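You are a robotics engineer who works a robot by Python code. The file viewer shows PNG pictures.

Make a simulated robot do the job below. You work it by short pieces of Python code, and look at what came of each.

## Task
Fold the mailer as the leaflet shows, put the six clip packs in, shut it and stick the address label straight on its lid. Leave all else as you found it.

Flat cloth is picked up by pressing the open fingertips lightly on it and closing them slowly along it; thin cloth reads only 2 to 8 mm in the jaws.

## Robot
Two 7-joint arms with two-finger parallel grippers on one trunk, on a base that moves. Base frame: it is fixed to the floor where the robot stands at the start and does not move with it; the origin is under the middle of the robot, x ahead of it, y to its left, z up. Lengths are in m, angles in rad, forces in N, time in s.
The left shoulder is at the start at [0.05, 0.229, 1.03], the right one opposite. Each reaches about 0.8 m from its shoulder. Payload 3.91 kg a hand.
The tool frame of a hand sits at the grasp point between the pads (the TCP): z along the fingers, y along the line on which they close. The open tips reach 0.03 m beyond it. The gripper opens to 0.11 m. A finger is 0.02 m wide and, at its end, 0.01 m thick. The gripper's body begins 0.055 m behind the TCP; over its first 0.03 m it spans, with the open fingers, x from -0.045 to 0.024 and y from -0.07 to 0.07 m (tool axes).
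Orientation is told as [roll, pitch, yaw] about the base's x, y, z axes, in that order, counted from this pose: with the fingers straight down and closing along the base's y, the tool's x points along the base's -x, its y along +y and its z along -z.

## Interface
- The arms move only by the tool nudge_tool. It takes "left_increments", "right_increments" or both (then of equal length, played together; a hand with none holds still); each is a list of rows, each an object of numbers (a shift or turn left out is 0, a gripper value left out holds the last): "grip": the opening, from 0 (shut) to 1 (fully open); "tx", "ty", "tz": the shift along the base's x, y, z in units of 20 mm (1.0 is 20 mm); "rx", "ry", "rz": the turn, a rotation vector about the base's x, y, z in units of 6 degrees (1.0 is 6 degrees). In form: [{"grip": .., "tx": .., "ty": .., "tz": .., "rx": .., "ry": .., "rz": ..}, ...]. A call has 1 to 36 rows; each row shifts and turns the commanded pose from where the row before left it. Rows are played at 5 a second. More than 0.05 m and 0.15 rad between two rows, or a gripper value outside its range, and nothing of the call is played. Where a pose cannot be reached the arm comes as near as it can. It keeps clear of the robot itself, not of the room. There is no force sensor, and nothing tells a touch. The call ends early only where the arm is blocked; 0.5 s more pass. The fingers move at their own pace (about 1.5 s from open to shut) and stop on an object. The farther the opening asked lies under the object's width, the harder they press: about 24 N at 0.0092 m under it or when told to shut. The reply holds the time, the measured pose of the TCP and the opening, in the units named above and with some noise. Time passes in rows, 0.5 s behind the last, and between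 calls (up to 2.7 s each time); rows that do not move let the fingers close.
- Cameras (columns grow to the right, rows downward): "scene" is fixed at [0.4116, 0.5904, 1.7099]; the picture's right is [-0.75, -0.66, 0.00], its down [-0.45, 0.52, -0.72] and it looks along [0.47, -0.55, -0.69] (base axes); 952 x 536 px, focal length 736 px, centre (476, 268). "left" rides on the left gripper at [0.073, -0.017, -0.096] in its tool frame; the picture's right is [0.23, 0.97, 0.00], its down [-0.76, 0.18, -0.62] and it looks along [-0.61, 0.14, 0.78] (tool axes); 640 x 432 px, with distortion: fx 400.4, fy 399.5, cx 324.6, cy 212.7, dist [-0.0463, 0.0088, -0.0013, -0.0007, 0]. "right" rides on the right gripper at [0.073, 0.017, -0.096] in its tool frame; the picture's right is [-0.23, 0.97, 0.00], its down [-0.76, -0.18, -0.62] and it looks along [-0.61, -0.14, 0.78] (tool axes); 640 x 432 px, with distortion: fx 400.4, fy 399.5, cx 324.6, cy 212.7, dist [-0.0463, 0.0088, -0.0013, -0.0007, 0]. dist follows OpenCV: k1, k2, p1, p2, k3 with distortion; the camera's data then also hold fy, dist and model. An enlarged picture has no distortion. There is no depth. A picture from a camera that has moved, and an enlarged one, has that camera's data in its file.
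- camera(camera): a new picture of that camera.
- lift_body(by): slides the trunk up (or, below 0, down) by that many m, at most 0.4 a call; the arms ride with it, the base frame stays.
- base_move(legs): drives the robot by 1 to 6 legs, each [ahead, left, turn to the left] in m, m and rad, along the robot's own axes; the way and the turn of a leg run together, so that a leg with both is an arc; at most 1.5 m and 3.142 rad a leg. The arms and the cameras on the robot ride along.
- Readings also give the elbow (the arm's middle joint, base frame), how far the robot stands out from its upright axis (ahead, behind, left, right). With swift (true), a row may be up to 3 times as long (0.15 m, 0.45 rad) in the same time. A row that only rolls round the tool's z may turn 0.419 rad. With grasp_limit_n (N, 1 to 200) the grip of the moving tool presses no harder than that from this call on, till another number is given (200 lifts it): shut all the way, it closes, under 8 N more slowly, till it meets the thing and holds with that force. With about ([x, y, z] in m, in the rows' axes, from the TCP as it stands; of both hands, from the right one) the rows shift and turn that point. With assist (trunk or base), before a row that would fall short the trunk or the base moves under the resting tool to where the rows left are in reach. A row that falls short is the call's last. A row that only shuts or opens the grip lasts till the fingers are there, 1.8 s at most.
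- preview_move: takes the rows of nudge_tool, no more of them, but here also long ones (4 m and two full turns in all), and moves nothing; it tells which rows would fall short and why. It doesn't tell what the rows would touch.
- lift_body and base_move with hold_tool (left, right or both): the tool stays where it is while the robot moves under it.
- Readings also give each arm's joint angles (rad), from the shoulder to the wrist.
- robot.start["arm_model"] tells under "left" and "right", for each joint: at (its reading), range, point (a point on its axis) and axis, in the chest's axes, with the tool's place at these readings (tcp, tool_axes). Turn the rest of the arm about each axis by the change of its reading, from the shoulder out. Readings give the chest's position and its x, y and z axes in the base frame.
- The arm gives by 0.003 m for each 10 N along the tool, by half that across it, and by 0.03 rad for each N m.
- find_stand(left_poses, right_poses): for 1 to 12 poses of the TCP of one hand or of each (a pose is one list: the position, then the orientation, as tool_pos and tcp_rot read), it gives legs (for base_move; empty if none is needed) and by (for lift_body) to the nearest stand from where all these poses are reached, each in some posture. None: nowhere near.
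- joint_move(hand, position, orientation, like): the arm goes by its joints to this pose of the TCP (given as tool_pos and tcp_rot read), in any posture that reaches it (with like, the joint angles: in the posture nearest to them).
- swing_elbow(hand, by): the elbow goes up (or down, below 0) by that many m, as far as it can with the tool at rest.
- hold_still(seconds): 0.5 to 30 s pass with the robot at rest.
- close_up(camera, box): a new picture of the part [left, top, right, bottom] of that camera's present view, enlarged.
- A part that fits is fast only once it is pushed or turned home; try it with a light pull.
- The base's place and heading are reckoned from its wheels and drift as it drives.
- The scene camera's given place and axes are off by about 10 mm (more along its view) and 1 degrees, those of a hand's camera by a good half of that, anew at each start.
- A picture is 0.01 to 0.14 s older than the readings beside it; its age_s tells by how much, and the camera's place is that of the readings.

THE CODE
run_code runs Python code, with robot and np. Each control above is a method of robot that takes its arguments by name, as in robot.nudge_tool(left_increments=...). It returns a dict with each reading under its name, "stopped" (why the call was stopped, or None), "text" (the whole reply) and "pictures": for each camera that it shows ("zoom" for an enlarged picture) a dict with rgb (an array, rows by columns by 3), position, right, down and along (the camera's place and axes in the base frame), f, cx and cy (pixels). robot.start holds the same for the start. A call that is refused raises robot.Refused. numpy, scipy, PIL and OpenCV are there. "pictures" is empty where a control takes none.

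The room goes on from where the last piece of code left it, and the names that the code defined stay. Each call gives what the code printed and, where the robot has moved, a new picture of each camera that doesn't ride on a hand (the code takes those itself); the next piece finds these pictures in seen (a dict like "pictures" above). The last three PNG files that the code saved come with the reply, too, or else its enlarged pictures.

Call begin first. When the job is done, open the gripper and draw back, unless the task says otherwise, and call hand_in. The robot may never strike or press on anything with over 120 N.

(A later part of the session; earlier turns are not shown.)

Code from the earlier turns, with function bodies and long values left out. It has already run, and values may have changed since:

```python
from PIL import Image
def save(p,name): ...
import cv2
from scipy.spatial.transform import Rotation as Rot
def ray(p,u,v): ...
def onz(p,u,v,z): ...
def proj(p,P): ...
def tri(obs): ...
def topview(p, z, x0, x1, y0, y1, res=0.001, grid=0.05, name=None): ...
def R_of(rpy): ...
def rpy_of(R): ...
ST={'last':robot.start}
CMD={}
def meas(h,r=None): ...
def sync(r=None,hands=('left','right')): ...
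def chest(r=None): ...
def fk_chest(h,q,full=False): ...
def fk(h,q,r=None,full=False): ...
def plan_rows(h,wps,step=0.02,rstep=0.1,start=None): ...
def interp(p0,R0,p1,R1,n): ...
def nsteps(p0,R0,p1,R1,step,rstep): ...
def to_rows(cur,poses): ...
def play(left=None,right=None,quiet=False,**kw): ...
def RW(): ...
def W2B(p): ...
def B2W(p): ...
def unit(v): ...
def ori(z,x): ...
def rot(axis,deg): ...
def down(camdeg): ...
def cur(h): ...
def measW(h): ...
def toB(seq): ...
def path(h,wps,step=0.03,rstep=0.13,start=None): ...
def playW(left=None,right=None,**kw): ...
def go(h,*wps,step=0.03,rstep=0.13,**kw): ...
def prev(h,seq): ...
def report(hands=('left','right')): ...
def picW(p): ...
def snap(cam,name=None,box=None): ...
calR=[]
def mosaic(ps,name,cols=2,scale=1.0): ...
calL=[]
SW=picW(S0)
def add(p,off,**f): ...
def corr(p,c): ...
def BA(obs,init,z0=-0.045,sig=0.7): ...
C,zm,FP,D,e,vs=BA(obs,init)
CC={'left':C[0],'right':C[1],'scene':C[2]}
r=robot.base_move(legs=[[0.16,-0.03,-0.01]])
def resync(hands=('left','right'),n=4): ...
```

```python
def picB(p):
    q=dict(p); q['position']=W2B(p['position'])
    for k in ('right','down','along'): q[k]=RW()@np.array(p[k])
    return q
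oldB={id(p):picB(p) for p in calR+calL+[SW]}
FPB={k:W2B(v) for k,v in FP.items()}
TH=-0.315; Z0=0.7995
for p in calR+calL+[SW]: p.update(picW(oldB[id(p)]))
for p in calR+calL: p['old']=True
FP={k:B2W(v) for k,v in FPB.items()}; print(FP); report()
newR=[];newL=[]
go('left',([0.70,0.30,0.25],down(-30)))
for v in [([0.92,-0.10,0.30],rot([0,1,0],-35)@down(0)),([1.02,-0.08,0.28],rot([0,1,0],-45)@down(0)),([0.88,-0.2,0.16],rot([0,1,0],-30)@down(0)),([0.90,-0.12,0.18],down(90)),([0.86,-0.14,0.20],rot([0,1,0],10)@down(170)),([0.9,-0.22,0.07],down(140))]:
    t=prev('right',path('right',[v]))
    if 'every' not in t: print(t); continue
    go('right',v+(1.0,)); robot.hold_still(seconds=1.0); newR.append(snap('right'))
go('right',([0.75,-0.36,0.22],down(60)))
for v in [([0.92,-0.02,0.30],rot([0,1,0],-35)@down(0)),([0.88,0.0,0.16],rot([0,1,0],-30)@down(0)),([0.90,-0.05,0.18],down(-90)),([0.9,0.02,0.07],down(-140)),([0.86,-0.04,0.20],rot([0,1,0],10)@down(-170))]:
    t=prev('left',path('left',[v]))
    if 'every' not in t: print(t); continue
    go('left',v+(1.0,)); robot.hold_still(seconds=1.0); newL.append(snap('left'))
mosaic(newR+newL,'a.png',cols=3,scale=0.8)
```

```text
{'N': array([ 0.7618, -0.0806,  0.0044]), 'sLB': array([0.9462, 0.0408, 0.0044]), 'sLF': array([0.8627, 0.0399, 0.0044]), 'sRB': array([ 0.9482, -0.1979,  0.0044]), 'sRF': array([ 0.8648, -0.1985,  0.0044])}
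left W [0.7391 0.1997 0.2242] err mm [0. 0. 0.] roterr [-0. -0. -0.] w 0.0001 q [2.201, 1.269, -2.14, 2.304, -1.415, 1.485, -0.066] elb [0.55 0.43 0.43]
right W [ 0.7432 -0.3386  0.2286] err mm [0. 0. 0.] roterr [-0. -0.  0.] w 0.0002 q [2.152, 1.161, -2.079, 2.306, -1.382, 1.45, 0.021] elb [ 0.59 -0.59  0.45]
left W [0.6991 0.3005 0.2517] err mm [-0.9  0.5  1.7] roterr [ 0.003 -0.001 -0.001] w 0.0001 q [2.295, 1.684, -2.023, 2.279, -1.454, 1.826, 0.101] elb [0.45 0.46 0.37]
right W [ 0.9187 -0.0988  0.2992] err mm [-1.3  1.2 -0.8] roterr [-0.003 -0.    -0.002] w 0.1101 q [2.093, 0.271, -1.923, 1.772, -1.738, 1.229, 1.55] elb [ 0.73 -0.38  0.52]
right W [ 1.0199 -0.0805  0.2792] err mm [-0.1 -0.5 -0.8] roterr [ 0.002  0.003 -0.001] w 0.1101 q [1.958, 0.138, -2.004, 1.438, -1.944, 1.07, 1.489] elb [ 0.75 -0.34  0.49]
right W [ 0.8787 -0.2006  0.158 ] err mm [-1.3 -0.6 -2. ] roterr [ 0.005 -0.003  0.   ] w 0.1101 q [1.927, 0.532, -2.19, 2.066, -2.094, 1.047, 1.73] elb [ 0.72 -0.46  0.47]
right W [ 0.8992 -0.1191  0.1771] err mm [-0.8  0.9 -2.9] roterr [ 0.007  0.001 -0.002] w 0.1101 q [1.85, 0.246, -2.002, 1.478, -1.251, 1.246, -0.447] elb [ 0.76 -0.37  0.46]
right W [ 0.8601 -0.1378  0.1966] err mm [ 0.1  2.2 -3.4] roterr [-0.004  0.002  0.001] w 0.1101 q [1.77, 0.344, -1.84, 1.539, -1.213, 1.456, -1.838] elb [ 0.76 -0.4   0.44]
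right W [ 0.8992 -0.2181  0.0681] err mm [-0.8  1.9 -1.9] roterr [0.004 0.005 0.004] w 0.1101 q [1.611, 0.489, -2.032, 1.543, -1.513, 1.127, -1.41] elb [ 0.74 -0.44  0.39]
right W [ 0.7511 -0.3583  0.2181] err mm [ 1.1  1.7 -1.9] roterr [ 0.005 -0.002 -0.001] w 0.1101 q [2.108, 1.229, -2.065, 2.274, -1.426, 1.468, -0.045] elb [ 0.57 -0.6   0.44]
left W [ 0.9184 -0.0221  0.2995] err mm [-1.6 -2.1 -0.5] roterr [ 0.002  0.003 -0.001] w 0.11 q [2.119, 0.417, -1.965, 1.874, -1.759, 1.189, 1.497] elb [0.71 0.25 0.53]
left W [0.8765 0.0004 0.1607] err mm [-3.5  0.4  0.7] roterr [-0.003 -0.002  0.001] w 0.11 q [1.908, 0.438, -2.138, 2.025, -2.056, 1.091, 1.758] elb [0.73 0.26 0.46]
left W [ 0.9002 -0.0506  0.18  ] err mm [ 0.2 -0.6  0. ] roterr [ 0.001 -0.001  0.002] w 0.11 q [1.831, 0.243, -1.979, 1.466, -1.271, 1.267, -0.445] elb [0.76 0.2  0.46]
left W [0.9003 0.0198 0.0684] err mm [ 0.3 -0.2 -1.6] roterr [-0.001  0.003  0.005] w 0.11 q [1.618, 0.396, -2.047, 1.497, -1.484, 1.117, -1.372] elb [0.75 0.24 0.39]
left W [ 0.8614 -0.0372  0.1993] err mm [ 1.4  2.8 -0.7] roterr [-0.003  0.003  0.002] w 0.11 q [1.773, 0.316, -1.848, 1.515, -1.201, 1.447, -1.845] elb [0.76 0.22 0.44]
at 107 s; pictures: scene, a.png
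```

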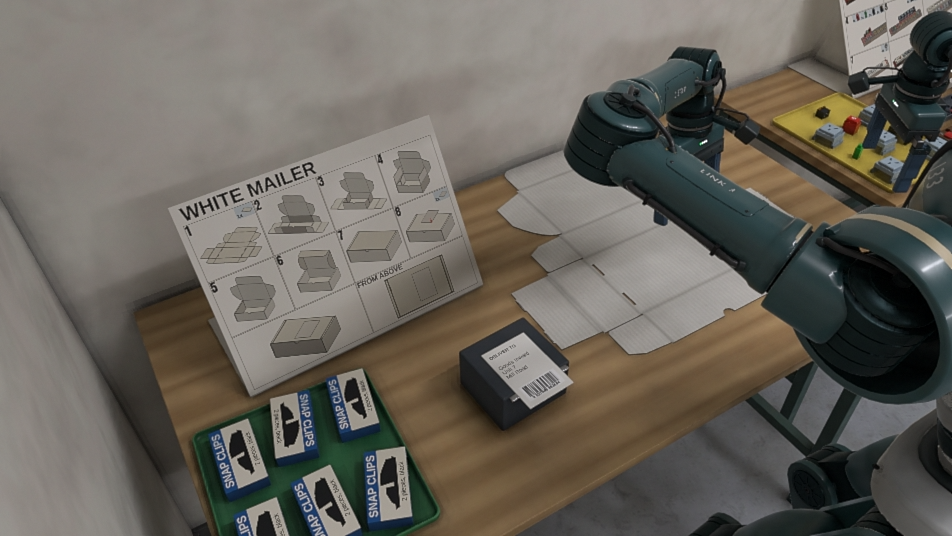

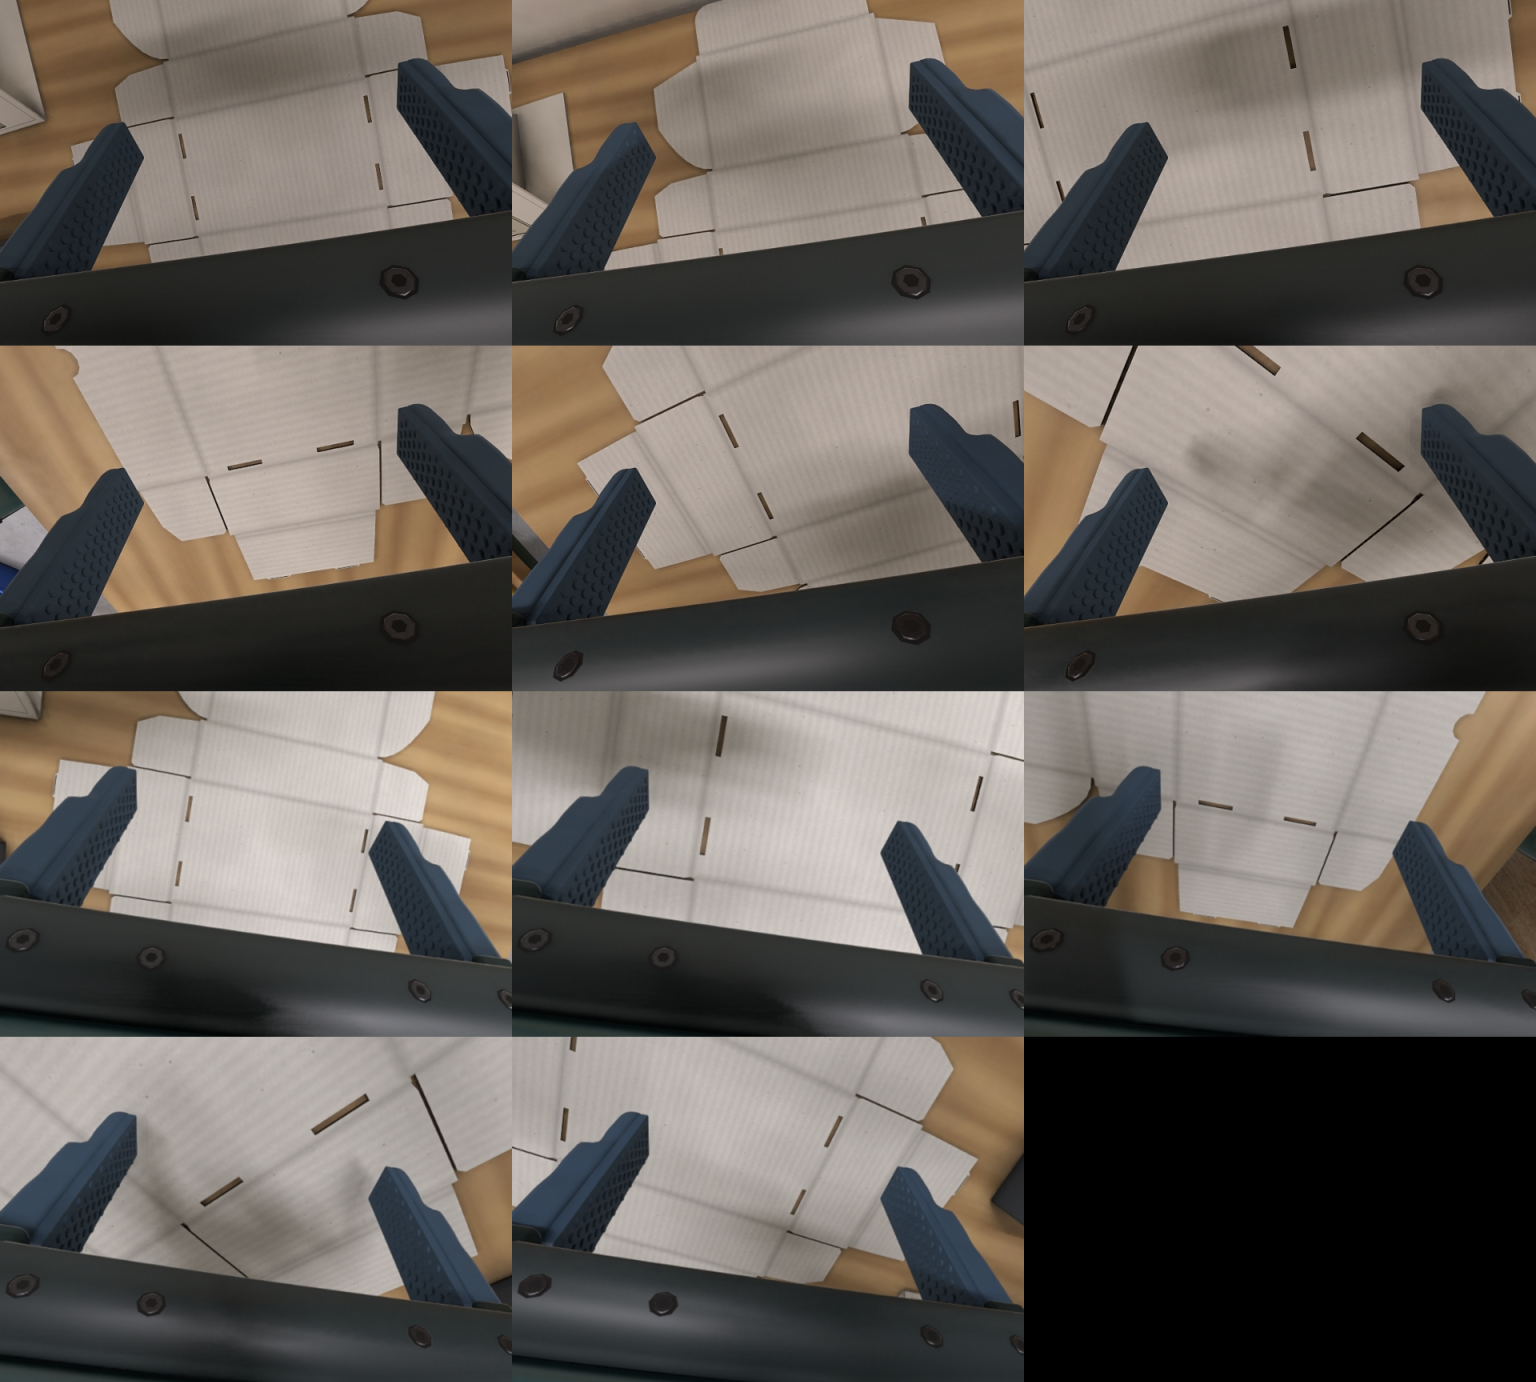

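```python
def rect(p,c,hu,hv,res,z):
    us=c[0]+np.arange(hu,-hu,-res); vs=c[1]+np.arange(hv,-hv,-res)
    U,V=np.meshgrid(us,vs,indexing='ij'); P=np.stack([U.ravel(),V.ravel(),np.full(U.size,z)],1)
    uv=proj(p,P).astype(np.float32)
    img=cv2.remap(np.asarray(p['rgb']).astype(np.uint8),uv[:,0].reshape(U.shape),uv[:,1].reshape(U.shape),cv2.INTER_LINEAR)
    return img,U,V
def findslot(q,c,z=0.003):
    img,U,V=rect(q,c,0.03,0.02,0.0004,z)
    g=img[...,2].astype(float); m=np.percentile(g,70)
    lab,n=__import__('scipy.ndimage').ndimage.label(g<0.66*m); best=None
    for k in range(1,n+1):
        M=lab==k; L=np.ptp(U[M]); Wd=np.ptp(V[M])
        if 0.026<L<0.036 and 0.002<Wd<0.008:
            best=(np.array([(U[M].max()+U[M].min())/2,V[M].mean(),z]),L,M.sum()*0.0004**2/L)
    return best
go('left',([0.72,0.36,0.2],down(-30)))
SZ=[snap('scene',box=b) for b in ([480,120,830,380],[560,190,760,330],[490,130,690,260],[640,170,820,330],[500,240,680,370])]
obs2=[]
for p in calR+calL+newR+newL+[SW]:
    q=corr(p,CC[p['cam']]); got=[]
    for k in ('sLF','sLB','sRF','sRB'):
        b=findslot(q,FP[k])
        if b is not None:
            uv=proj(q,b[0])[0]; obs2.append((p,k,uv[0],uv[1])); got.append((k,np.round((b[0]-FP[k])[:2]*1000,1).tolist(),round(b[1]*1000,1),round(b[2]*1000,1)))
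    print(p['cam'],p.get('old',False),got)
mosaic(SZ[:2],'a.png',cols=1)
```

```text
left W [0.7196 0.361  0.2011] err mm [-0.4  1.   1.1] roterr [0.002 0.002 0.009] w 0.11 q [2.142, 1.737, -2.037, 2.094, -1.599, 1.703, -0.143] elb [0.43 0.45 0.35]
right True [('sLB', [-0.4, -0.3], np.float64(32.8), np.float64(4.5)), ('sRF', [-0.6, -1.1], np.float64(33.2), np.float64(4.4)), ('sRB', [-0.4, -0.9], np.float64(32.0), np.float64(4.3))]
right True [('sLF', [0.0, 0.7], np.float64(32.8), np.float64(5.2)), ('sLB', [0.4, 0.9], np.float64(33.6), np.float64(4.7)), ('sRF', [0.0, -0.7], np.float64(32.8), np.float64(4.8)), ('sRB', [0.4, -0.5], np.float64(32.8), np.float64(4.7))]
right True [('sRF', [1.2, 0.3], np.float64(32.8), np.float64(4.8))]
right True [('sLF', [1.8, 1.1], np.float64(33.2), np.float64(4.6)), ('sLB', [2.4, 1.0], np.float64(33.6), np.float64(4.6)), ('sRF', [1.6, -1.0], np.float64(32.8), np.float64(4.7))]
right True [('sLB', [0.0, 1.3], np.float64(32.8), np.float64(4.8)), ('sRF', [-0.8, -0.0], np.float64(32.8), np.float64(4.8)), ('sRB', [0.2, 0.0], np.float64(33.2), np.float64(4.6))]
right True [('sRF', [-0.2, 0.1], np.float64(32.4), np.float64(4.8))]
right True []
right True [('sLF', [-0.4, 0.7], np.float64(32.8), np.float64(4.9)), ('sLB', [-0.2, 0.5], np.float64(33.2), np.float64(4.8)), ('sRB', [0.0, -0.1], np.float64(32.8), np.float64(4.7))]
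right True [('sLF', [0.8, 1.5], np.float64(32.8), np.float64(4.9)), ('sLB', [1.4, 1.3], np.float64(32.4), np.float64(4.8)), ('sRF', [1.2, 0.5], np.float64(32.8), np.float64(4.7))]
left True [('sLF', [2.0, -0.0], np.float64(32.8), np.float64(4.3)), ('sLB', [2.2, -0.1], np.float64(32.4), np.float64(4.4)), ('sRF', [2.2, -0.9], np.float64(32.4), np.float64(4.5)), ('sRB', [2.6, -0.6], np.float64(32.4), np.float64(4.3))]
left True [('sLF', [0.6, -0.4], np.float64(32.4), np.float64(4.3)), ('sRF', [0.6, -1.2], np.float64(32.4), np.float64(4.6))]
left True [('sLF', [0.4, 0.4], np.float64(32.8), np.float64(4.5))]
left True [('sLF', [0.8, -0.1], np.float64(32.8), np.float64(4.7)), ('sLB', [1.2, -0.1], np.float64(32.8), np.float64(4.5))]
left True [('sLF', [2.0, -1.4], np.float64(32.8), np.float64(4.7)), ('sLB', [2.2, -1.7], np.float64(32.4), np.float64(4.4))]
left True [('sLF', [0.6, -0.7], np.float64(32.4), np.float64(4.7))]
right False [('sLF', [0.8, 0.9], np.float64(32.8), np.float64(4.7)), ('sLB', [1.6, 0.6], np.float64(32.8), np.float64(4.7)), ('sRF', [0.8, -0.5], np.float64(32.8), np.float64(4.7)), ('sRB', [1.4, -0.3], np.float64(33.2), np.float64(4.7))]
right False []
right False [('sLB', [-0.2, -0.5], np.float64(32.4), np.float64(4.6)), ('sRF', [-0.4, 0.2], np.float64(32.8), np.float64(4.8)), ('sRB', [0.0, 0.3], np.float64(32.8), np.float64(4.9))]
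right False [('sRF', [-0.4, 0.2], np.float64(32.8), np.float64(4.6)), ('sRB', [-0.2, 0.5], np.float64(32.4), np.float64(4.7))]
right False [('sLB', [-1.2, -0.4], np.float64(32.8), np.float64(4.6)), ('sRF', [-1.6, -1.0], np.float64(32.8), np.float64(4.8)), ('sRB', [-1.2, -0.9], np.float64(32.8), np.float64(4.9))]
right False [('sRB', [0.2, 0.3], np.float64(33.2), np.float64(4.9))]
left False [('sLF', [0.2, -0.6], np.float64(32.4), np.float64(4.2)), ('sLB', [0.6, -0.8], np.float64(32.4), np.float64(4.3)), ('sRF', [0.6, -1.6], np.float64(32.4), np.float64(4.3)), ('sRB', [0.8, -1.4], np.float64(32.8), np.float64(4.5))]
left False [('sLF', [1.0, 0.5], np.float64(32.4), np.float64(4.5)), ('sLB', [1.4, 0.4], np.float64(32.4), np.float64(5.1)), ('sRB', [1.6, -0.3], np.float64(32.8), np.float64(4.5))]
left False [('sLF', [0.2, -0.9], np.float64(32.4), np.float64(4.5)), ('sLB', [0.8, -1.1], np.float64(32.8), np.float64(4.5))]
left False [('sLF', [-0.2, -0.9], np.float64(32.4), np.float64(4.6)), ('sLB', [0.6, -1.0], np.float64(33.2), np.float64(4.7))]
left False [('sLF', [-0.2, -1.3], np.float64(32.4), np.float64(4.6)), ('sLB', [0.4, -1.3], np.float64(32.8), np.float64(4.6)), ('sRB', [0.6, -2.0], np.float64(32.4), np.float64(4.5))]
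scene False [('sLF', [1.8, 0.2], np.float64(32.4), np.float64(3.8)), ('sLB', [2.4, -0.3], np.float64(32.0), np.float64(3.6)), ('sRF', [-1.2, 1.1], np.float64(30.4), np.float64(3.5)), ('sRB', [-0.8, 1.0], np.float64(31.2), np.float64(3.2))]
at 111 s; pictures: scene, a.png
```

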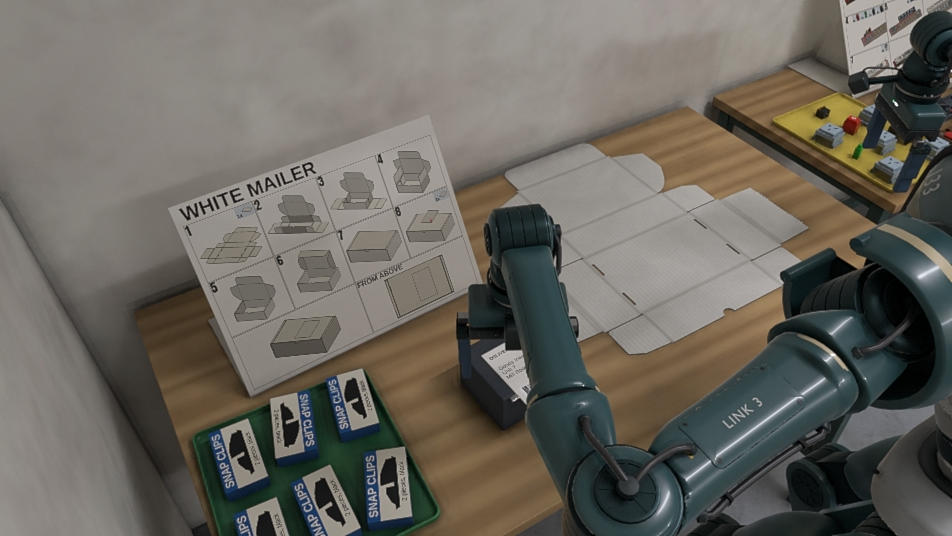

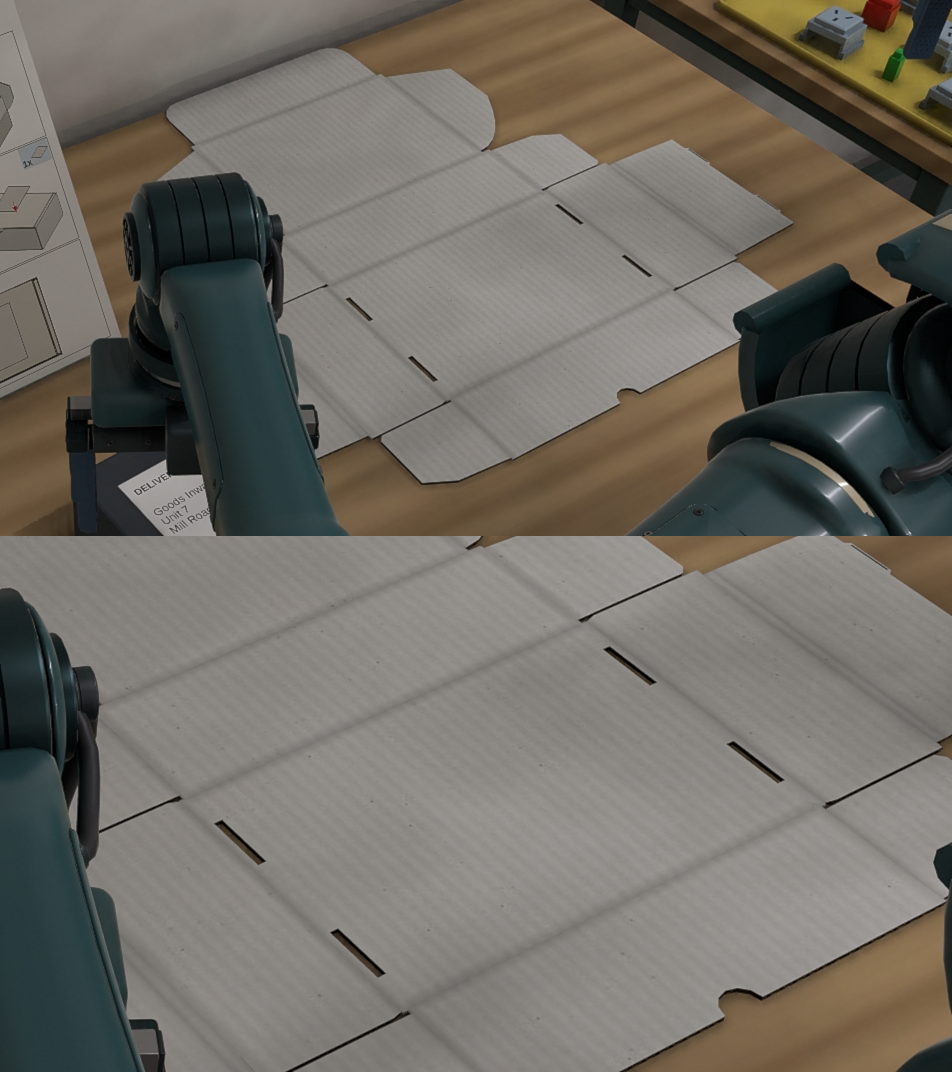

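```python
for p in SZ[:2]:
    q=corr(p,CC['scene'])
    for k in ('sLF','sLB','sRF','sRB'):
        b=findslot(q,FP[k])
        if b is not None:
            uv=proj(q,b[0])[0]; obs2.append((p,k,uv[0],uv[1]))
print([(o[1],o[0]['f'],o[0]['cx'],o[0]['cy'],o[0]['along']) for o in obs2[-8::4]])
C,zm,FP,D,e,vs=BA([o for o in obs2 if o[0] is not SW],FP,z0=0.002,sig=0.4); print(FP)
CC={'left':C[0],'right':C[1],'scene':C[2]}
def cc(p): return corr(p,CC[p['cam']])
a=topview(cc(newR[0]),zm,0.74,1.30,-0.37,0.21,res=0.0006,grid=0.05)
b=topview(cc(SZ[0]),zm,0.74,1.30,-0.37,0.21,res=0.0006,grid=0.05)
Image.fromarray(a).save('a.png');Image.fromarray(b).save('b.png')
topview(cc(newR[1]),zm,0.74,1.30,-0.37,0.21,res=0.0006,grid=0.05,name='c.png');
```

```text
[('sLF', 1518.0, 107.0, 305.1, array([ 0.6198, -0.3716, -0.6912])), ('sLF', 2819.1, -228.5, 298.6, array([ 0.6198, -0.3716, -0.6912]))]
z 0.0036345777075270386 +- 0.0014498680211108676 rms 0.08296173013557838 max 0.26783084977005905
[[ 0.0003  0.0008 -0.0007 -0.0089 -0.0076  0.0045]
 [ 0.0015  0.0025  0.0129 -0.0075 -0.0059 -0.0036]
 [-0.0085 -0.0031  0.0264  0.0112 -0.023   0.0077]]
{'sLB': array([0.9467, 0.0403, 0.0036]), 'sLF': array([0.863 , 0.0397, 0.0036]), 'sRB': array([ 0.9483, -0.1981,  0.0036]), 'sRF': array([ 0.8647, -0.1987,  0.0036])}
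at 111 s; pictures: a.png, b.png, c.png
```

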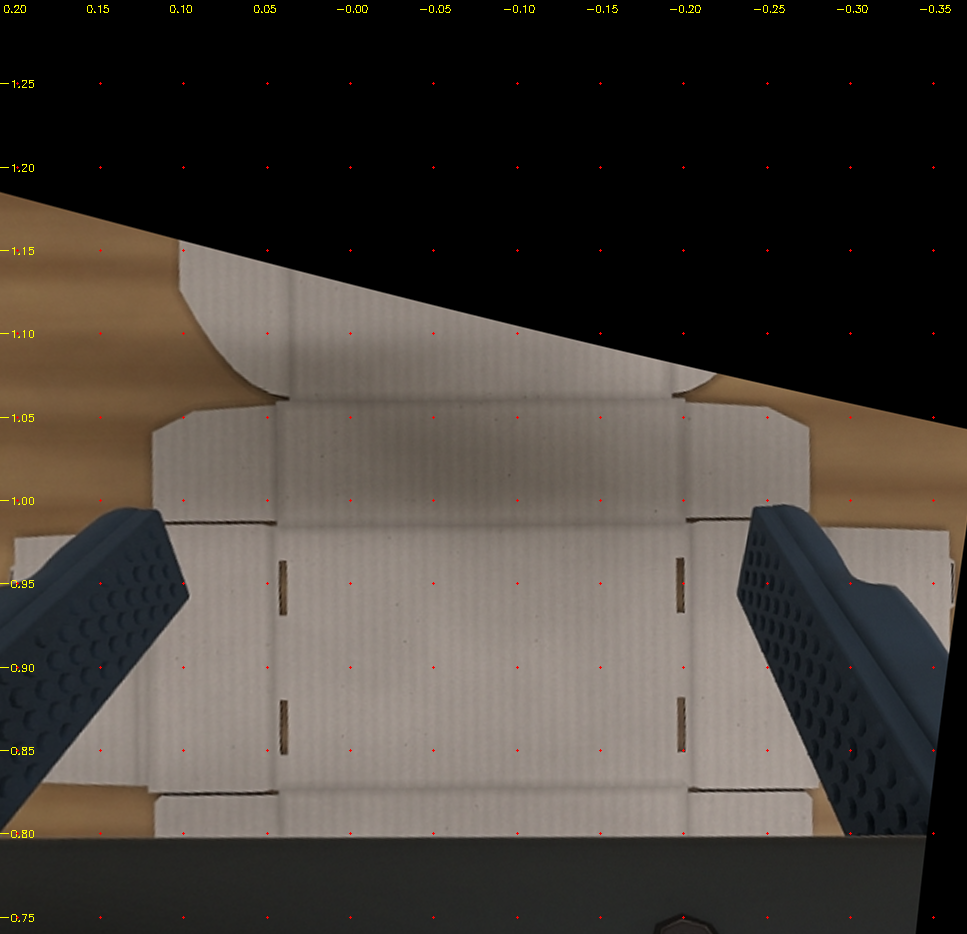

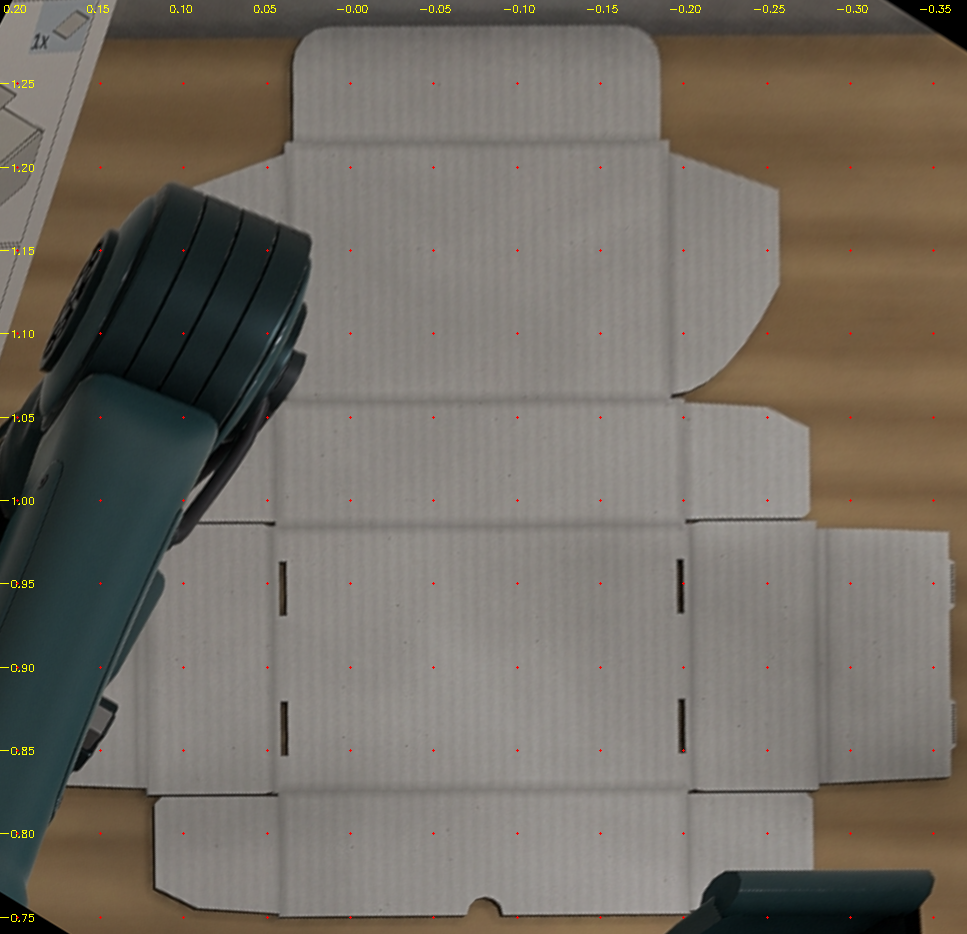

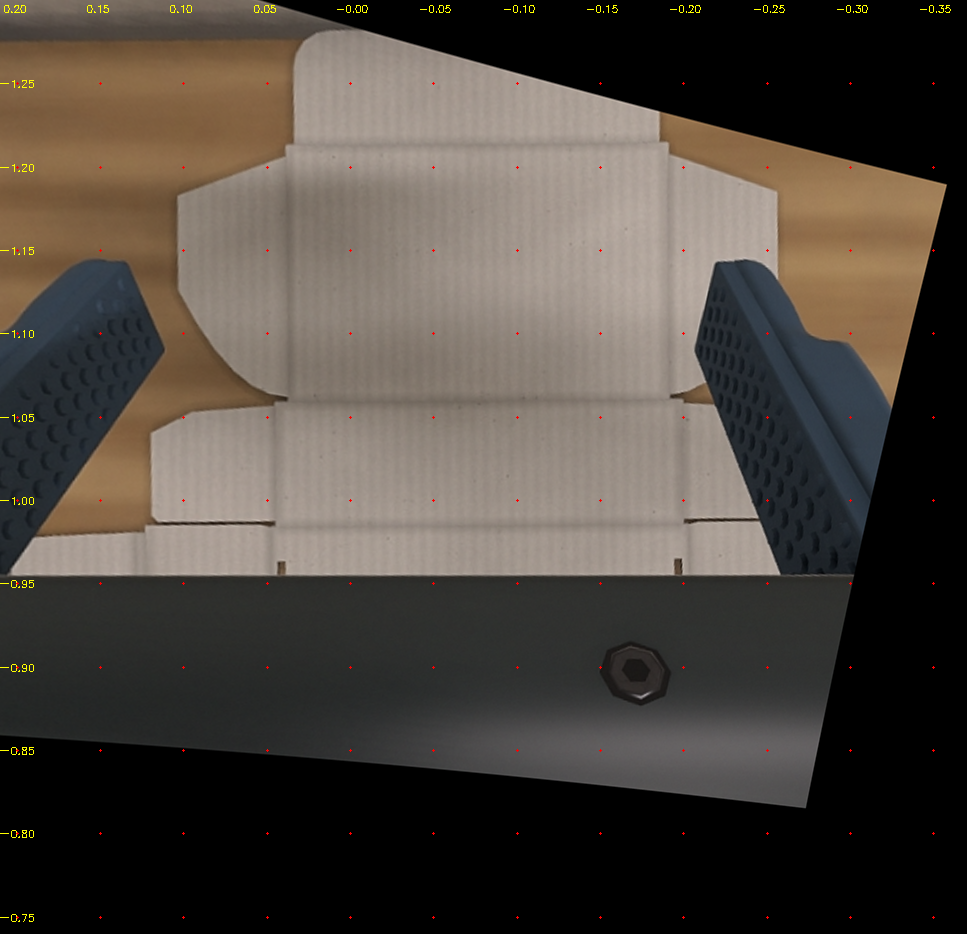

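```python
def lookat(h,cam_pos,target,updir):
    # tool pose putting the hand camera at cam_pos looking at target; picture-up toward updir
    s=-1 if h=='left' else 1
    Mc=np.array([[-s*0.227,0.974,0.0],[-0.762,-s*0.178,-0.6225],[-0.606,-s*0.141,0.783]]).T
    U,_,Vt=np.linalg.svd(Mc); Mc=U@Vt
    al=unit(np.array(target)-np.array(cam_pos)); dn=-np.array(updir,float); dn=unit(dn-al*(dn@al)); rt=np.cross(dn,al)
    R=np.stack([rt,dn,al],1)@Mc.T
    return np.array(cam_pos)-R@np.array([0.073,s*0.017,-0.096]),R
go('right',([0.85,-0.20,0.15],down(0),0.3))
v=lookat('left',[0.85,0.14,0.22],[0.85,-0.2,0.19],[0,0,1]); print(v)
print(prev('left',path('left',[([0.75,0.2,0.25],),v])))
```

```text
right W [ 0.85   -0.1974  0.1478] err mm [-0.   2.6 -2.2] roterr [-0.004  0.004 -0.004] w 0.0332 q [1.831, 0.527, -2.033, 1.812, -1.419, 1.206, 1.211] elb [ 0.73 -0.46  0.45]
(array([0.85  , 0.0186, 0.2104]), array([[-0.2271, -0.9739, -0.0002],
       [ 0.5368, -0.125 , -0.8344],
       [ 0.8126, -0.1896,  0.5511]]))
every row is in reach
at 113 s; pictures: scene
```

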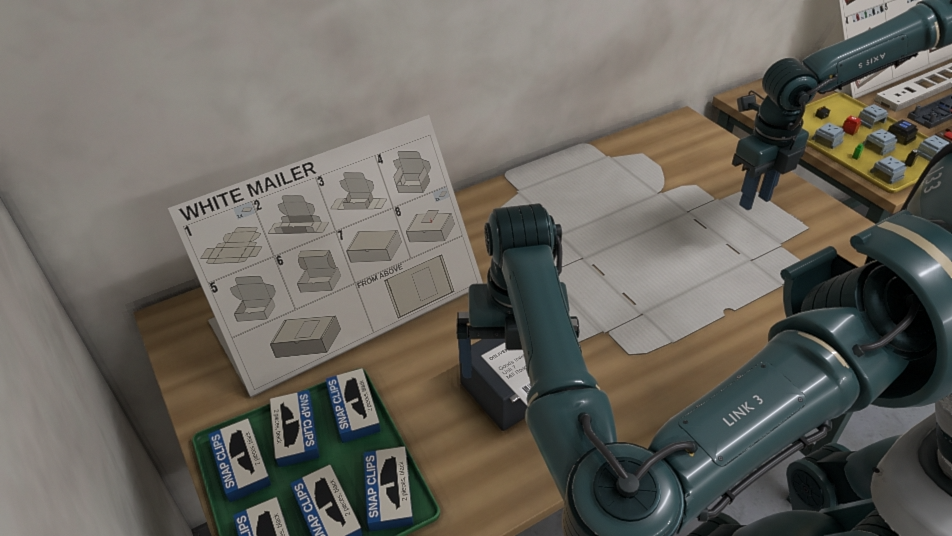

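```python
SC=cc(SW)
P=np.array([0.88,-0.12,0.12]); d=unit(P+[0,0,0.06]-SC['position']); zt=unit(np.array([0,0,-1.])-d*(d@[0,0,-1]))
def toolview(p,h,plane,name=None,res=0.0004):
    Pt,Rt=measW(h); zs=np.arange(-0.24,0.05,res); ws=np.arange(-0.13,0.13,res)
    Zg,Wg=np.meshgrid(zs,ws,indexing='ij'); ax=Rt[:,0] if plane=='x' else Rt[:,1]
    X=Pt+Zg.ravel()[:,None]*Rt[:,2]+Wg.ravel()[:,None]*ax
    uv=proj(p,X).astype(np.float32)
    img=np.ascontiguousarray(cv2.remap(np.asarray(p['rgb']).astype(np.uint8),uv[:,0].reshape(Zg.shape),uv[:,1].reshape(Zg.shape),cv2.INTER_CUBIC))
    img=np.clip(255*(img/255.)**0.7,0,255).astype(np.uint8)
    for z in np.arange(-0.24,0.05,0.02):
        i=int(round((z+0.24)/res)); cv2.putText(img,'%d'%round(z*1000),(2,i+4),0,0.4,(255,255,0),1)
        for w in np.arange(-0.12,0.13,0.02): cv2.circle(img,(int(round((w+0.13)/res)),i),1,(255,0,0),-1)
    for w in np.arange(-0.12,0.13,0.02): cv2.putText(img,'%d'%round(w*1000),(int(round((w+0.13)/res))-10,img.shape[0]-4),0,0.4,(255,255,0),1)
    return img
def zoomat(P,half,name=None):
    u,v=proj(SC,P)[0]; hw=half*SC['f']/np.linalg.norm(np.array(P)-SC['position'])
    b=[u-hw*1.776,v-hw,u+hw*1.776,v+hw]
    b=[int(max(0,b[0])),int(max(0,b[1])),int(min(952,b[2])),int(min(536,b[3]))]
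    return cc(snap('scene',name=name,box=b))
ims=[]
for xd,pl,g in ((np.cross(zt,d),'x',0.0),(-d,'y',0.0),(-d,'y',1.0)):
    R=ori(zt,xd)
    if pl=='x' and R[0,0]<0: R=ori(zt,-xd)
    t=prev('right',path('right',[(P,R)]))
    if 'every' not in t: print(t); continue
    go('right',(P,R,g)); robot.hold_still(seconds=1.5)
    z=zoomat(P-0.09*zt,0.16); ims.append(toolview(z,'right',pl))
mosaic(ims,'a.png',cols=3)
```

```text
right W [ 0.8814 -0.1185  0.1175] err mm [ 1.4  1.5 -2.5] roterr [-0.     0.001 -0.004] w 0.0 q [1.443, 0.415, -1.717, 1.299, -1.011, 1.26, 0.059] elb [ 0.75 -0.42  0.34]
right W [ 0.88   -0.1188  0.1173] err mm [ 0.   1.2 -2.7] roterr [-0.    -0.002  0.   ] w 0.0 q [1.344, 0.422, -1.552, 1.3, -1.145, 1.347, -1.468] elb [ 0.75 -0.42  0.32]
right W [ 0.8801 -0.1188  0.1175] err mm [ 0.1  1.2 -2.5] roterr [-0.003  0.001 -0.003] w 0.1102 q [1.344, 0.422, -1.552, 1.3, -1.145, 1.347, -1.466] elb [ 0.75 -0.42  0.32]
at 124 s; pictures: scene, a.png
```

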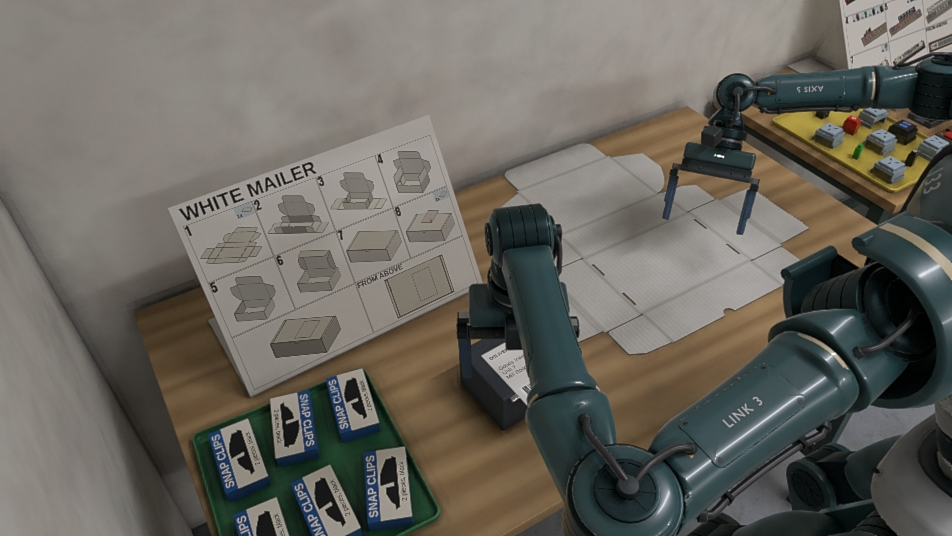

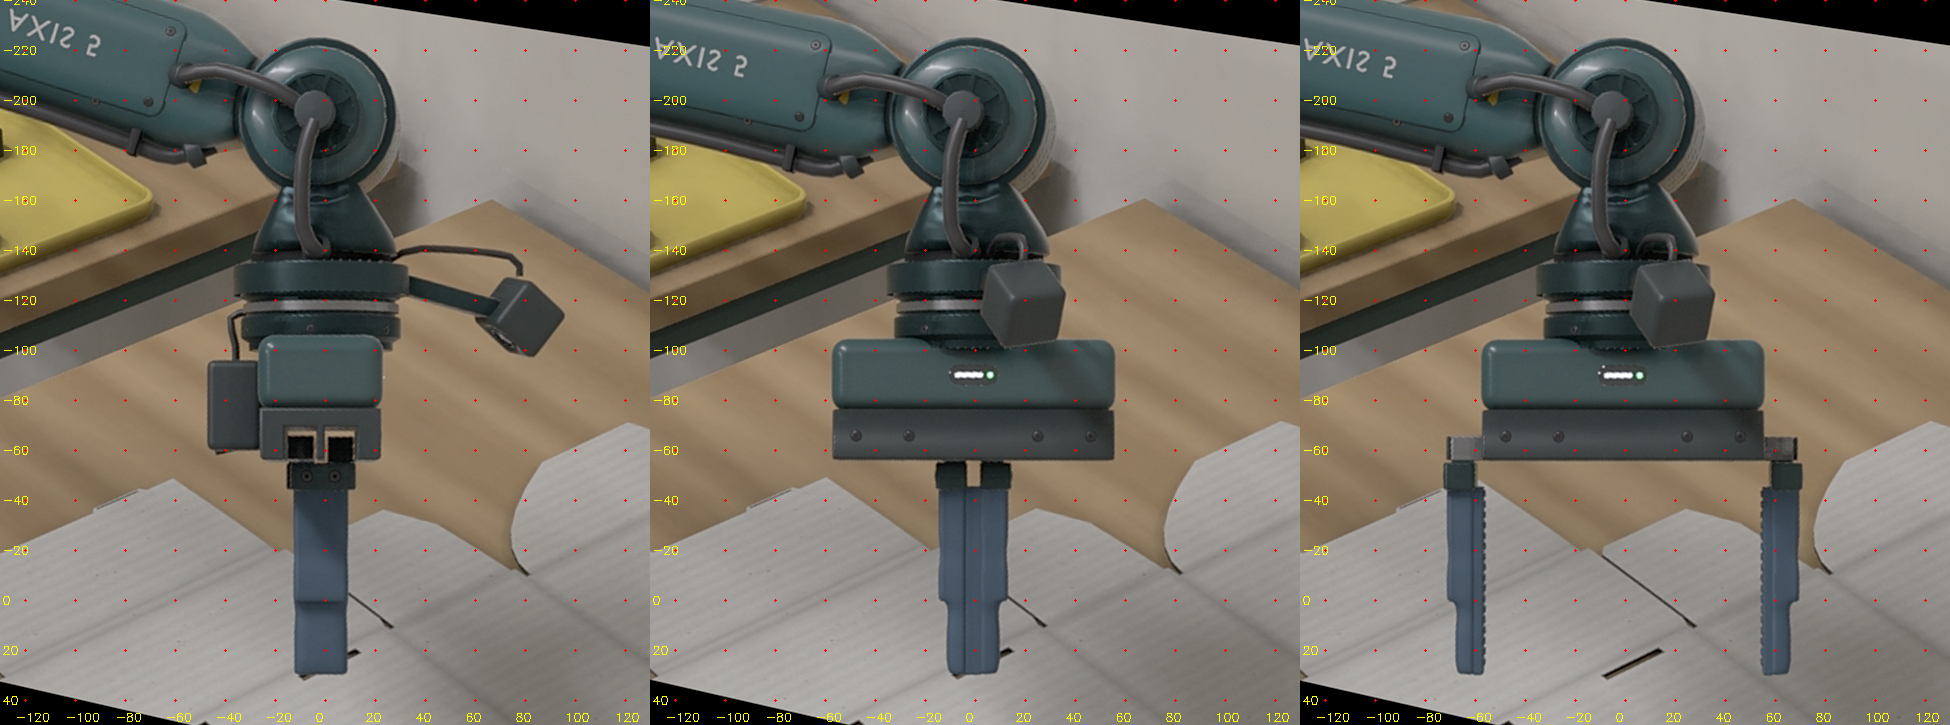

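```python
TB=0.0025
def mir(P): return [(a,-b) for a,b in P]
fe=[(-0.0825,0.123),(-0.0825,0.194),(-0.086,0.1975),(-0.139,0.1975),(-0.151,0.172),(-0.153,0.123)]
be=[(-a,b) for a,b in fe]; be=[(0.0825,0.123),(0.0825,0.194),(0.086,0.1975),(0.137,0.1975),(0.149,0.172),(0.152,0.123)]
fl=[(0.157,0.113),(0.163,0.132),(0.175,0.147),(0.192,0.162),(0.222,0.180),(0.280,0.180),(0.302,0.113)]
def box2(a0,a1,b0,b1): return [(a0,b0),(a1,b0),(a1,b1),(a0,b1)]
inn=[(-0.077,0.2075),(0.077,0.2075),(0.074,0.281),(-0.074,0.281)]
PAN={ # parent, hinge point(a,b), axis (positive = fold up), polygon
 'base':(None,None,None,box2(-0.0795,0.0795,-0.1255,0.1255)),
 'front':('base',(-0.0795,0),(0,1,0),[(-0.0795,-0.123),(-0.0795,0.123),(-0.1547,0.123),(-0.1547,0.01),(-0.148,0.007),(-0.1447,0),(-0.148,-0.007),(-0.1547,-0.01),(-0.1547,-0.123)]),
 'feL':('front',(0,0.123),(1,0,0),fe),'feR':('front',(0,-0.123),(-1,0,0),mir(fe)),
 'back':('base',(0.0795,0),(0,-1,0),box2(0.0795,0.1537,-0.123,0.123)),
 'beL':('back',(0,0.123),(1,0,0),be),'beR':('back',(0,-0.123),(-1,0,0),mir(be)),
 'lid':('back',(0.1537,0),(0,-1,0),box2(0.1537,0.3085,-0.1145,0.1145)),
 'tuck':('lid',(0.3085,0),(0,-1,0),[(0.3085,-0.11),(0.359,-0.11),(0.373,-0.104),(0.379,-0.09),(0.379,0.09),(0.373,0.104),(0.359,0.11),(0.3085,0.11)]),
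 'flL':('lid',(0,0.113),(1,0,0),fl),'flR':('lid',(0,-0.113),(-1,0,0),mir(fl)),
 'outL':('base',(0,0.1255),(1,0,0),box2(-0.0805,0.0805,0.1255,0.2008)),'outR':('base',(0,-0.1255),(-1,0,0),mir(box2(-0.0805,0.0805,0.1255,0.2008))),
 'stL':('outL',(0,0.2008),(1,0,0),box2(-0.077,0.077,0.2008,0.2075)),'stR':('outR',(0,-0.2008),(-1,0,0),mir(box2(-0.077,0.077,0.2008,0.2075))),
 'inL':('stL',(0,0.2075),(1,0,0),inn),'inR':('stR',(0,-0.2075),(-1,0,0),mir(inn))}
M=dict(u=0.9057,v=-0.0792,yaw=0.4); M.update({k:0.0 for k in PAN if k!='base'})
def frames(m=None):
    m=m or M; F={}
    for k,(par,hp,ax,poly) in PAN.items():
        if par is None: F[k]=(rot([0,0,1],m['yaw']),np.array([m['u'],m['v'],TB/2+m.get('z',0)]))
        else:
            R0,t0=F[par]; Rh=rot(ax,m[k]); h=np.array([hp[0],hp[1],0.])
            F[k]=(R0@Rh,t0+R0@(h-Rh@h))
    return F
def mp(k,a,b,c=0,m=None,F=None):
    R,t=(F or frames(m))[k]; return R@np.array([a,b,c])+t
def m2w(a,b,z,m=None):
    m=m or M; return rot([0,0,1],m['yaw'])@np.array([a,b,z])+[m['u'],m['v'],0]
def w2m(p,m=None):
    m=m or M; return (np.array(p)-[m['u'],m['v'],0])@rot([0,0,1],m['yaw'])
def RM(m=None): return rot([0,0,1],(m or M)['yaw'])
def overlay(p,m=None,name=None,only=None,scale=1,gamma=0.8):
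    img=np.asarray(p['rgb']).astype(np.uint8); img=np.clip(255*(img/255.)**gamma,0,255).astype(np.uint8)
    img=np.ascontiguousarray(cv2.resize(img,None,fx=scale,fy=scale,interpolation=cv2.INTER_CUBIC)); F=frames(m)
    cols=[(255,0,0),(0,200,0),(0,80,255),(255,140,0),(255,0,255),(0,220,220)]
    for i,(k,(par,hp,ax,poly)) in enumerate(PAN.items()):
        if only and k not in only: continue
        R,t=F[k]; P=np.array([(a,b,0) for a,b in poly])@R.T+t
        for j in range(len(P)):
            S=np.linspace(P[j],P[(j+1)%len(P)],max(2,int(np.linalg.norm(P[j]-P[(j+1)%len(P)])/0.006)))
            S=S[(S-p['position'])@p['along']>0.03]
            if not len(S): continue
            d=S-p['position']; S=S[np.linalg.norm(np.cross(d,p['along']),axis=1)/(d@p['along'])<1.3]
            if not len(S): continue
            for u,v in (proj(p,S)+0.5)*scale-0.5: cv2.circle(img,(int(round(u)),int(round(v))),1,cols[i%6],-1)
    if name: Image.fromarray(img).save(name)
    return img
def gboxes(w,h):
    s=-1 if h=='left' else 1; g=w/2
    return {'tip+':([-.0105,g,0],[.0105,g+.010,.030]),'tip-':([-.0105,-g-.010,0],[.0105,-g,.030]),
     'fin+':([-.0105,g,-.045],[.0105,g+.014,0]),'fin-':([-.0105,-g-.014,-.045],[.0105,-g,0]),
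     'car+':([-.013,g+.002,-.066],[.013,g+.015,-.045]),'car-':([-.013,-g-.015,-.066],[.013,-g-.002,-.045]),
     'body':([-.024,-.056,-.105],[.024,.056,-.055]),'side':([-.045,-.02,-.096],[-.024,.02,-.06]),
     'flange':([-.033,-.033,-.16],[.033,.033,-.105]),'wrist':([-.038,-.038,-.225],[.038,.038,-.16]),
     'cam':([.06,s*.017-.017,-.13],[.097,s*.017+.017,-.095]),'brk':([.03,s*.012-.012,-.14],[.08,s*.012+.012,-.112])}
def boxdist(Pl,lo,hi):
    lo=np.array(lo);hi=np.array(hi); d=np.maximum(lo-Pl,Pl-hi)
    return np.linalg.norm(np.maximum(d,0),axis=1)+np.minimum(d.max(1),0)
def boxpts(lo,hi,s=0.008):
    g=[np.linspace(lo[i],hi[i],max(2,int((hi[i]-lo[i])/s)+1)) for i in range(3)]
    P=np.stack(np.meshgrid(*g,indexing='ij'),-1).reshape(-1,3)
    return P[((P==np.array(lo))|(P==np.array(hi))).any(1)]
from matplotlib.path import Path as MPath
```

```text
Traceback (most recent call last):
  File "code24", line 68, in <module>
    from matplotlib.path import Path as MPath
ModuleNotFoundError: No module named 'matplotlib'
at 124 s; pictures: none, as the robot has not moved
```

```python
PPTS={}
for k,(par,hp,ax,poly) in PAN.items():
    P=np.array(poly); g=np.stack(np.meshgrid(np.arange(P[:,0].min(),P[:,0].max(),0.004),np.arange(P[:,1].min(),P[:,1].max(),0.004)),-1).reshape(-1,2)
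    ins=np.array([cv2.pointPolygonTest((P*1000).astype(np.float32),(float(x*1000),float(y*1000)),False)>=0 for x,y in g])
    E=[np.linspace(P[j],P[(j+1)%len(P)],max(2,int(np.linalg.norm(P[j]-P[(j+1)%len(P)])/0.002))) for j in range(len(P))]
    Q=np.vstack([g[ins]]+E); PPTS[k]=np.c_[Q,np.zeros(len(Q))]
OBST={'printer':([0.75,0.235,0],[0.89,0.375,0.09]),'leaflet':([1.01,0.21,0],[1.22,0.66,0.30])}
def clear(h,p,R,w,m=None,other=None,thr=0.006,skip=()):
    out={}; F=frames(m); G=gboxes(w,h)
    for k in PAN:
        if k in skip: continue
        Rk,t=F[k]; Pl=(PPTS[k]@Rk.T+t-p)@R
        Pl=Pl[(np.abs(Pl)<[0.13,0.11,0.26]).all(1)]
        if not len(Pl): continue
        for n,(lo,hi) in G.items():
            d=boxdist(Pl,lo,hi).min()-TB/2
            if d<thr: out[n+'/'+k]=round(float(d)*1000,1)
    for n,(lo,hi) in G.items():
        Pw=boxpts(lo,hi)@R.T+p
        m_=(Pw[:,0]>0.612)&(Pw[:,1]>-0.47)
        if m_.any() and Pw[m_,2].min()<thr: out[n+'/table']=round(float(Pw[m_,2].min())*1000,1)
        for on,(l2,h2) in OBST.items():
            d=boxdist(Pw,l2,h2).min()
            if d<0.012: out[n+'/'+on]=round(float(d)*1000,1)
        if other is not None:
            p2,R2,w2=other; Pl=(Pw-p2)@R2
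            for n2,(l2,h2) in gboxes(w2,'left' if h=='right' else 'right').items():
                d=boxdist(Pl,l2,h2).min()
                if d<0.02: out[n+'/o.'+n2]=round(float(d)*1000,1)
    return out
go('right',([0.85,-0.20,0.15],down(90),0.0))
z=zoomat([0.95,-0.08,0.0],0.22); overlay(z,name='a.png');
```

```text
right W [ 0.8504 -0.1979  0.1486] err mm [ 0.4  2.1 -1.4] roterr [0.001 0.001 0.001] w 0.0004 q [1.635, 0.586, -1.784, 1.815, -1.559, 1.386, -0.346] elb [ 0.73 -0.47  0.39]
at 126 s; pictures: scene, a.png
```

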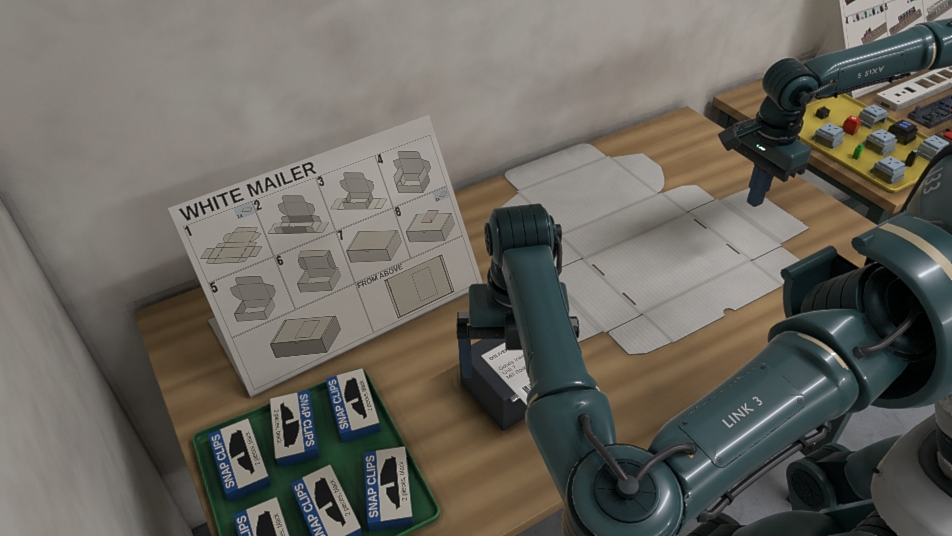

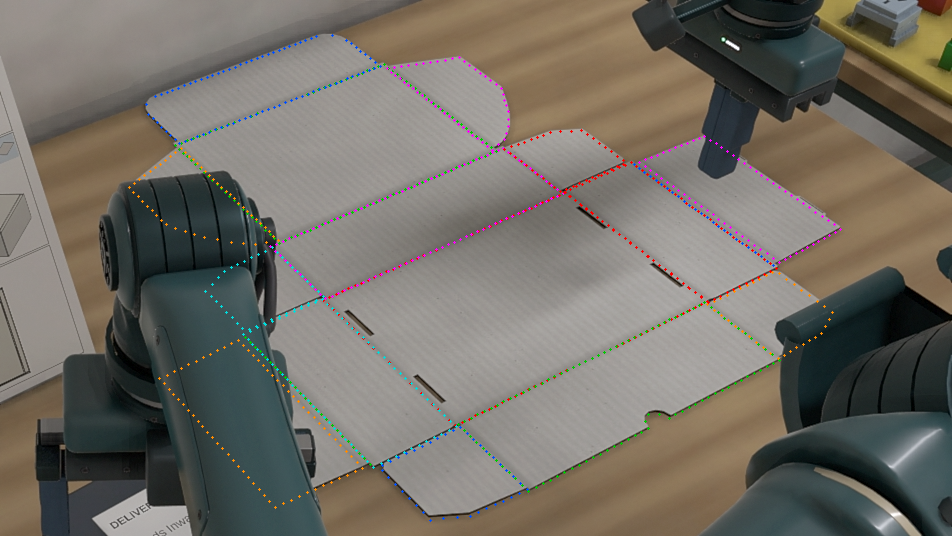

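```python
def resync(hands=('left','right'),n=4):
    acc={h:[] for h in hands}
    for i in range(n):
        r=robot.hold_still(seconds=0.5); ST['last']=r
        for h in hands: acc[h].append(meas(h))
    for h in hands:
        new=np.mean([a[0] for a in acc[h]],0); print('resync',h,np.round((new-CMD[h][0])@RW()*1000,1))
        CMD[h]=(new,Rot.from_matrix([a[1] for a in acc[h]]).mean().as_matrix())
def avg(h,n=4):
    a=[]
    for i in range(n):
        ST['last']=robot.hold_still(seconds=0.5); a.append(measW(h)[0])
    return np.mean(a,0)
def tcp_for(P,R,loc): return np.array(P,float)-R@np.array(loc,float)
TIP=[0,0,0.03]
Rl=RM()@down(0); pin=m2w(0.02,0.10,TB)
go('left',([0.8,0.15,0.18],Rl,0.0),(tcp_for(pin+[0,0,0.012],Rl,TIP),Rl))
# right: closing along u, camera to the left, tool y points toward ... 
Rr=RM()@rot([0,1,0],-3)@down(90); print(Rr)
go('right',([0.78,-0.17,0.10],Rr,1.0))
resync()
```

```text
left W [0.9238 0.02   0.0454] err mm [-1.2 -1.   0.9] roterr [0.003 0.001 0.001] w 0.0 q [1.578, 0.335, -2.066, 1.347, -1.443, 1.096, 0.983] elb [0.76 0.23 0.37]
[[-0.007   0.9986  0.0523]
 [ 1.      0.007   0.0004]
 [ 0.      0.0523 -0.9986]]
right W [ 0.7813 -0.1675  0.0964] err mm [ 1.3  2.5 -3.6] roterr [ 0.002  0.001 -0.002] w 0.0889 q [1.557, 0.538, -1.868, 2.04, -1.775, 1.304, -0.033] elb [ 0.74 -0.46  0.37]
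resync left [-1.2 -0.7  1.1]
resync right [ 0.1  3.2 -1.5]
at 134 s; pictures: scene
```

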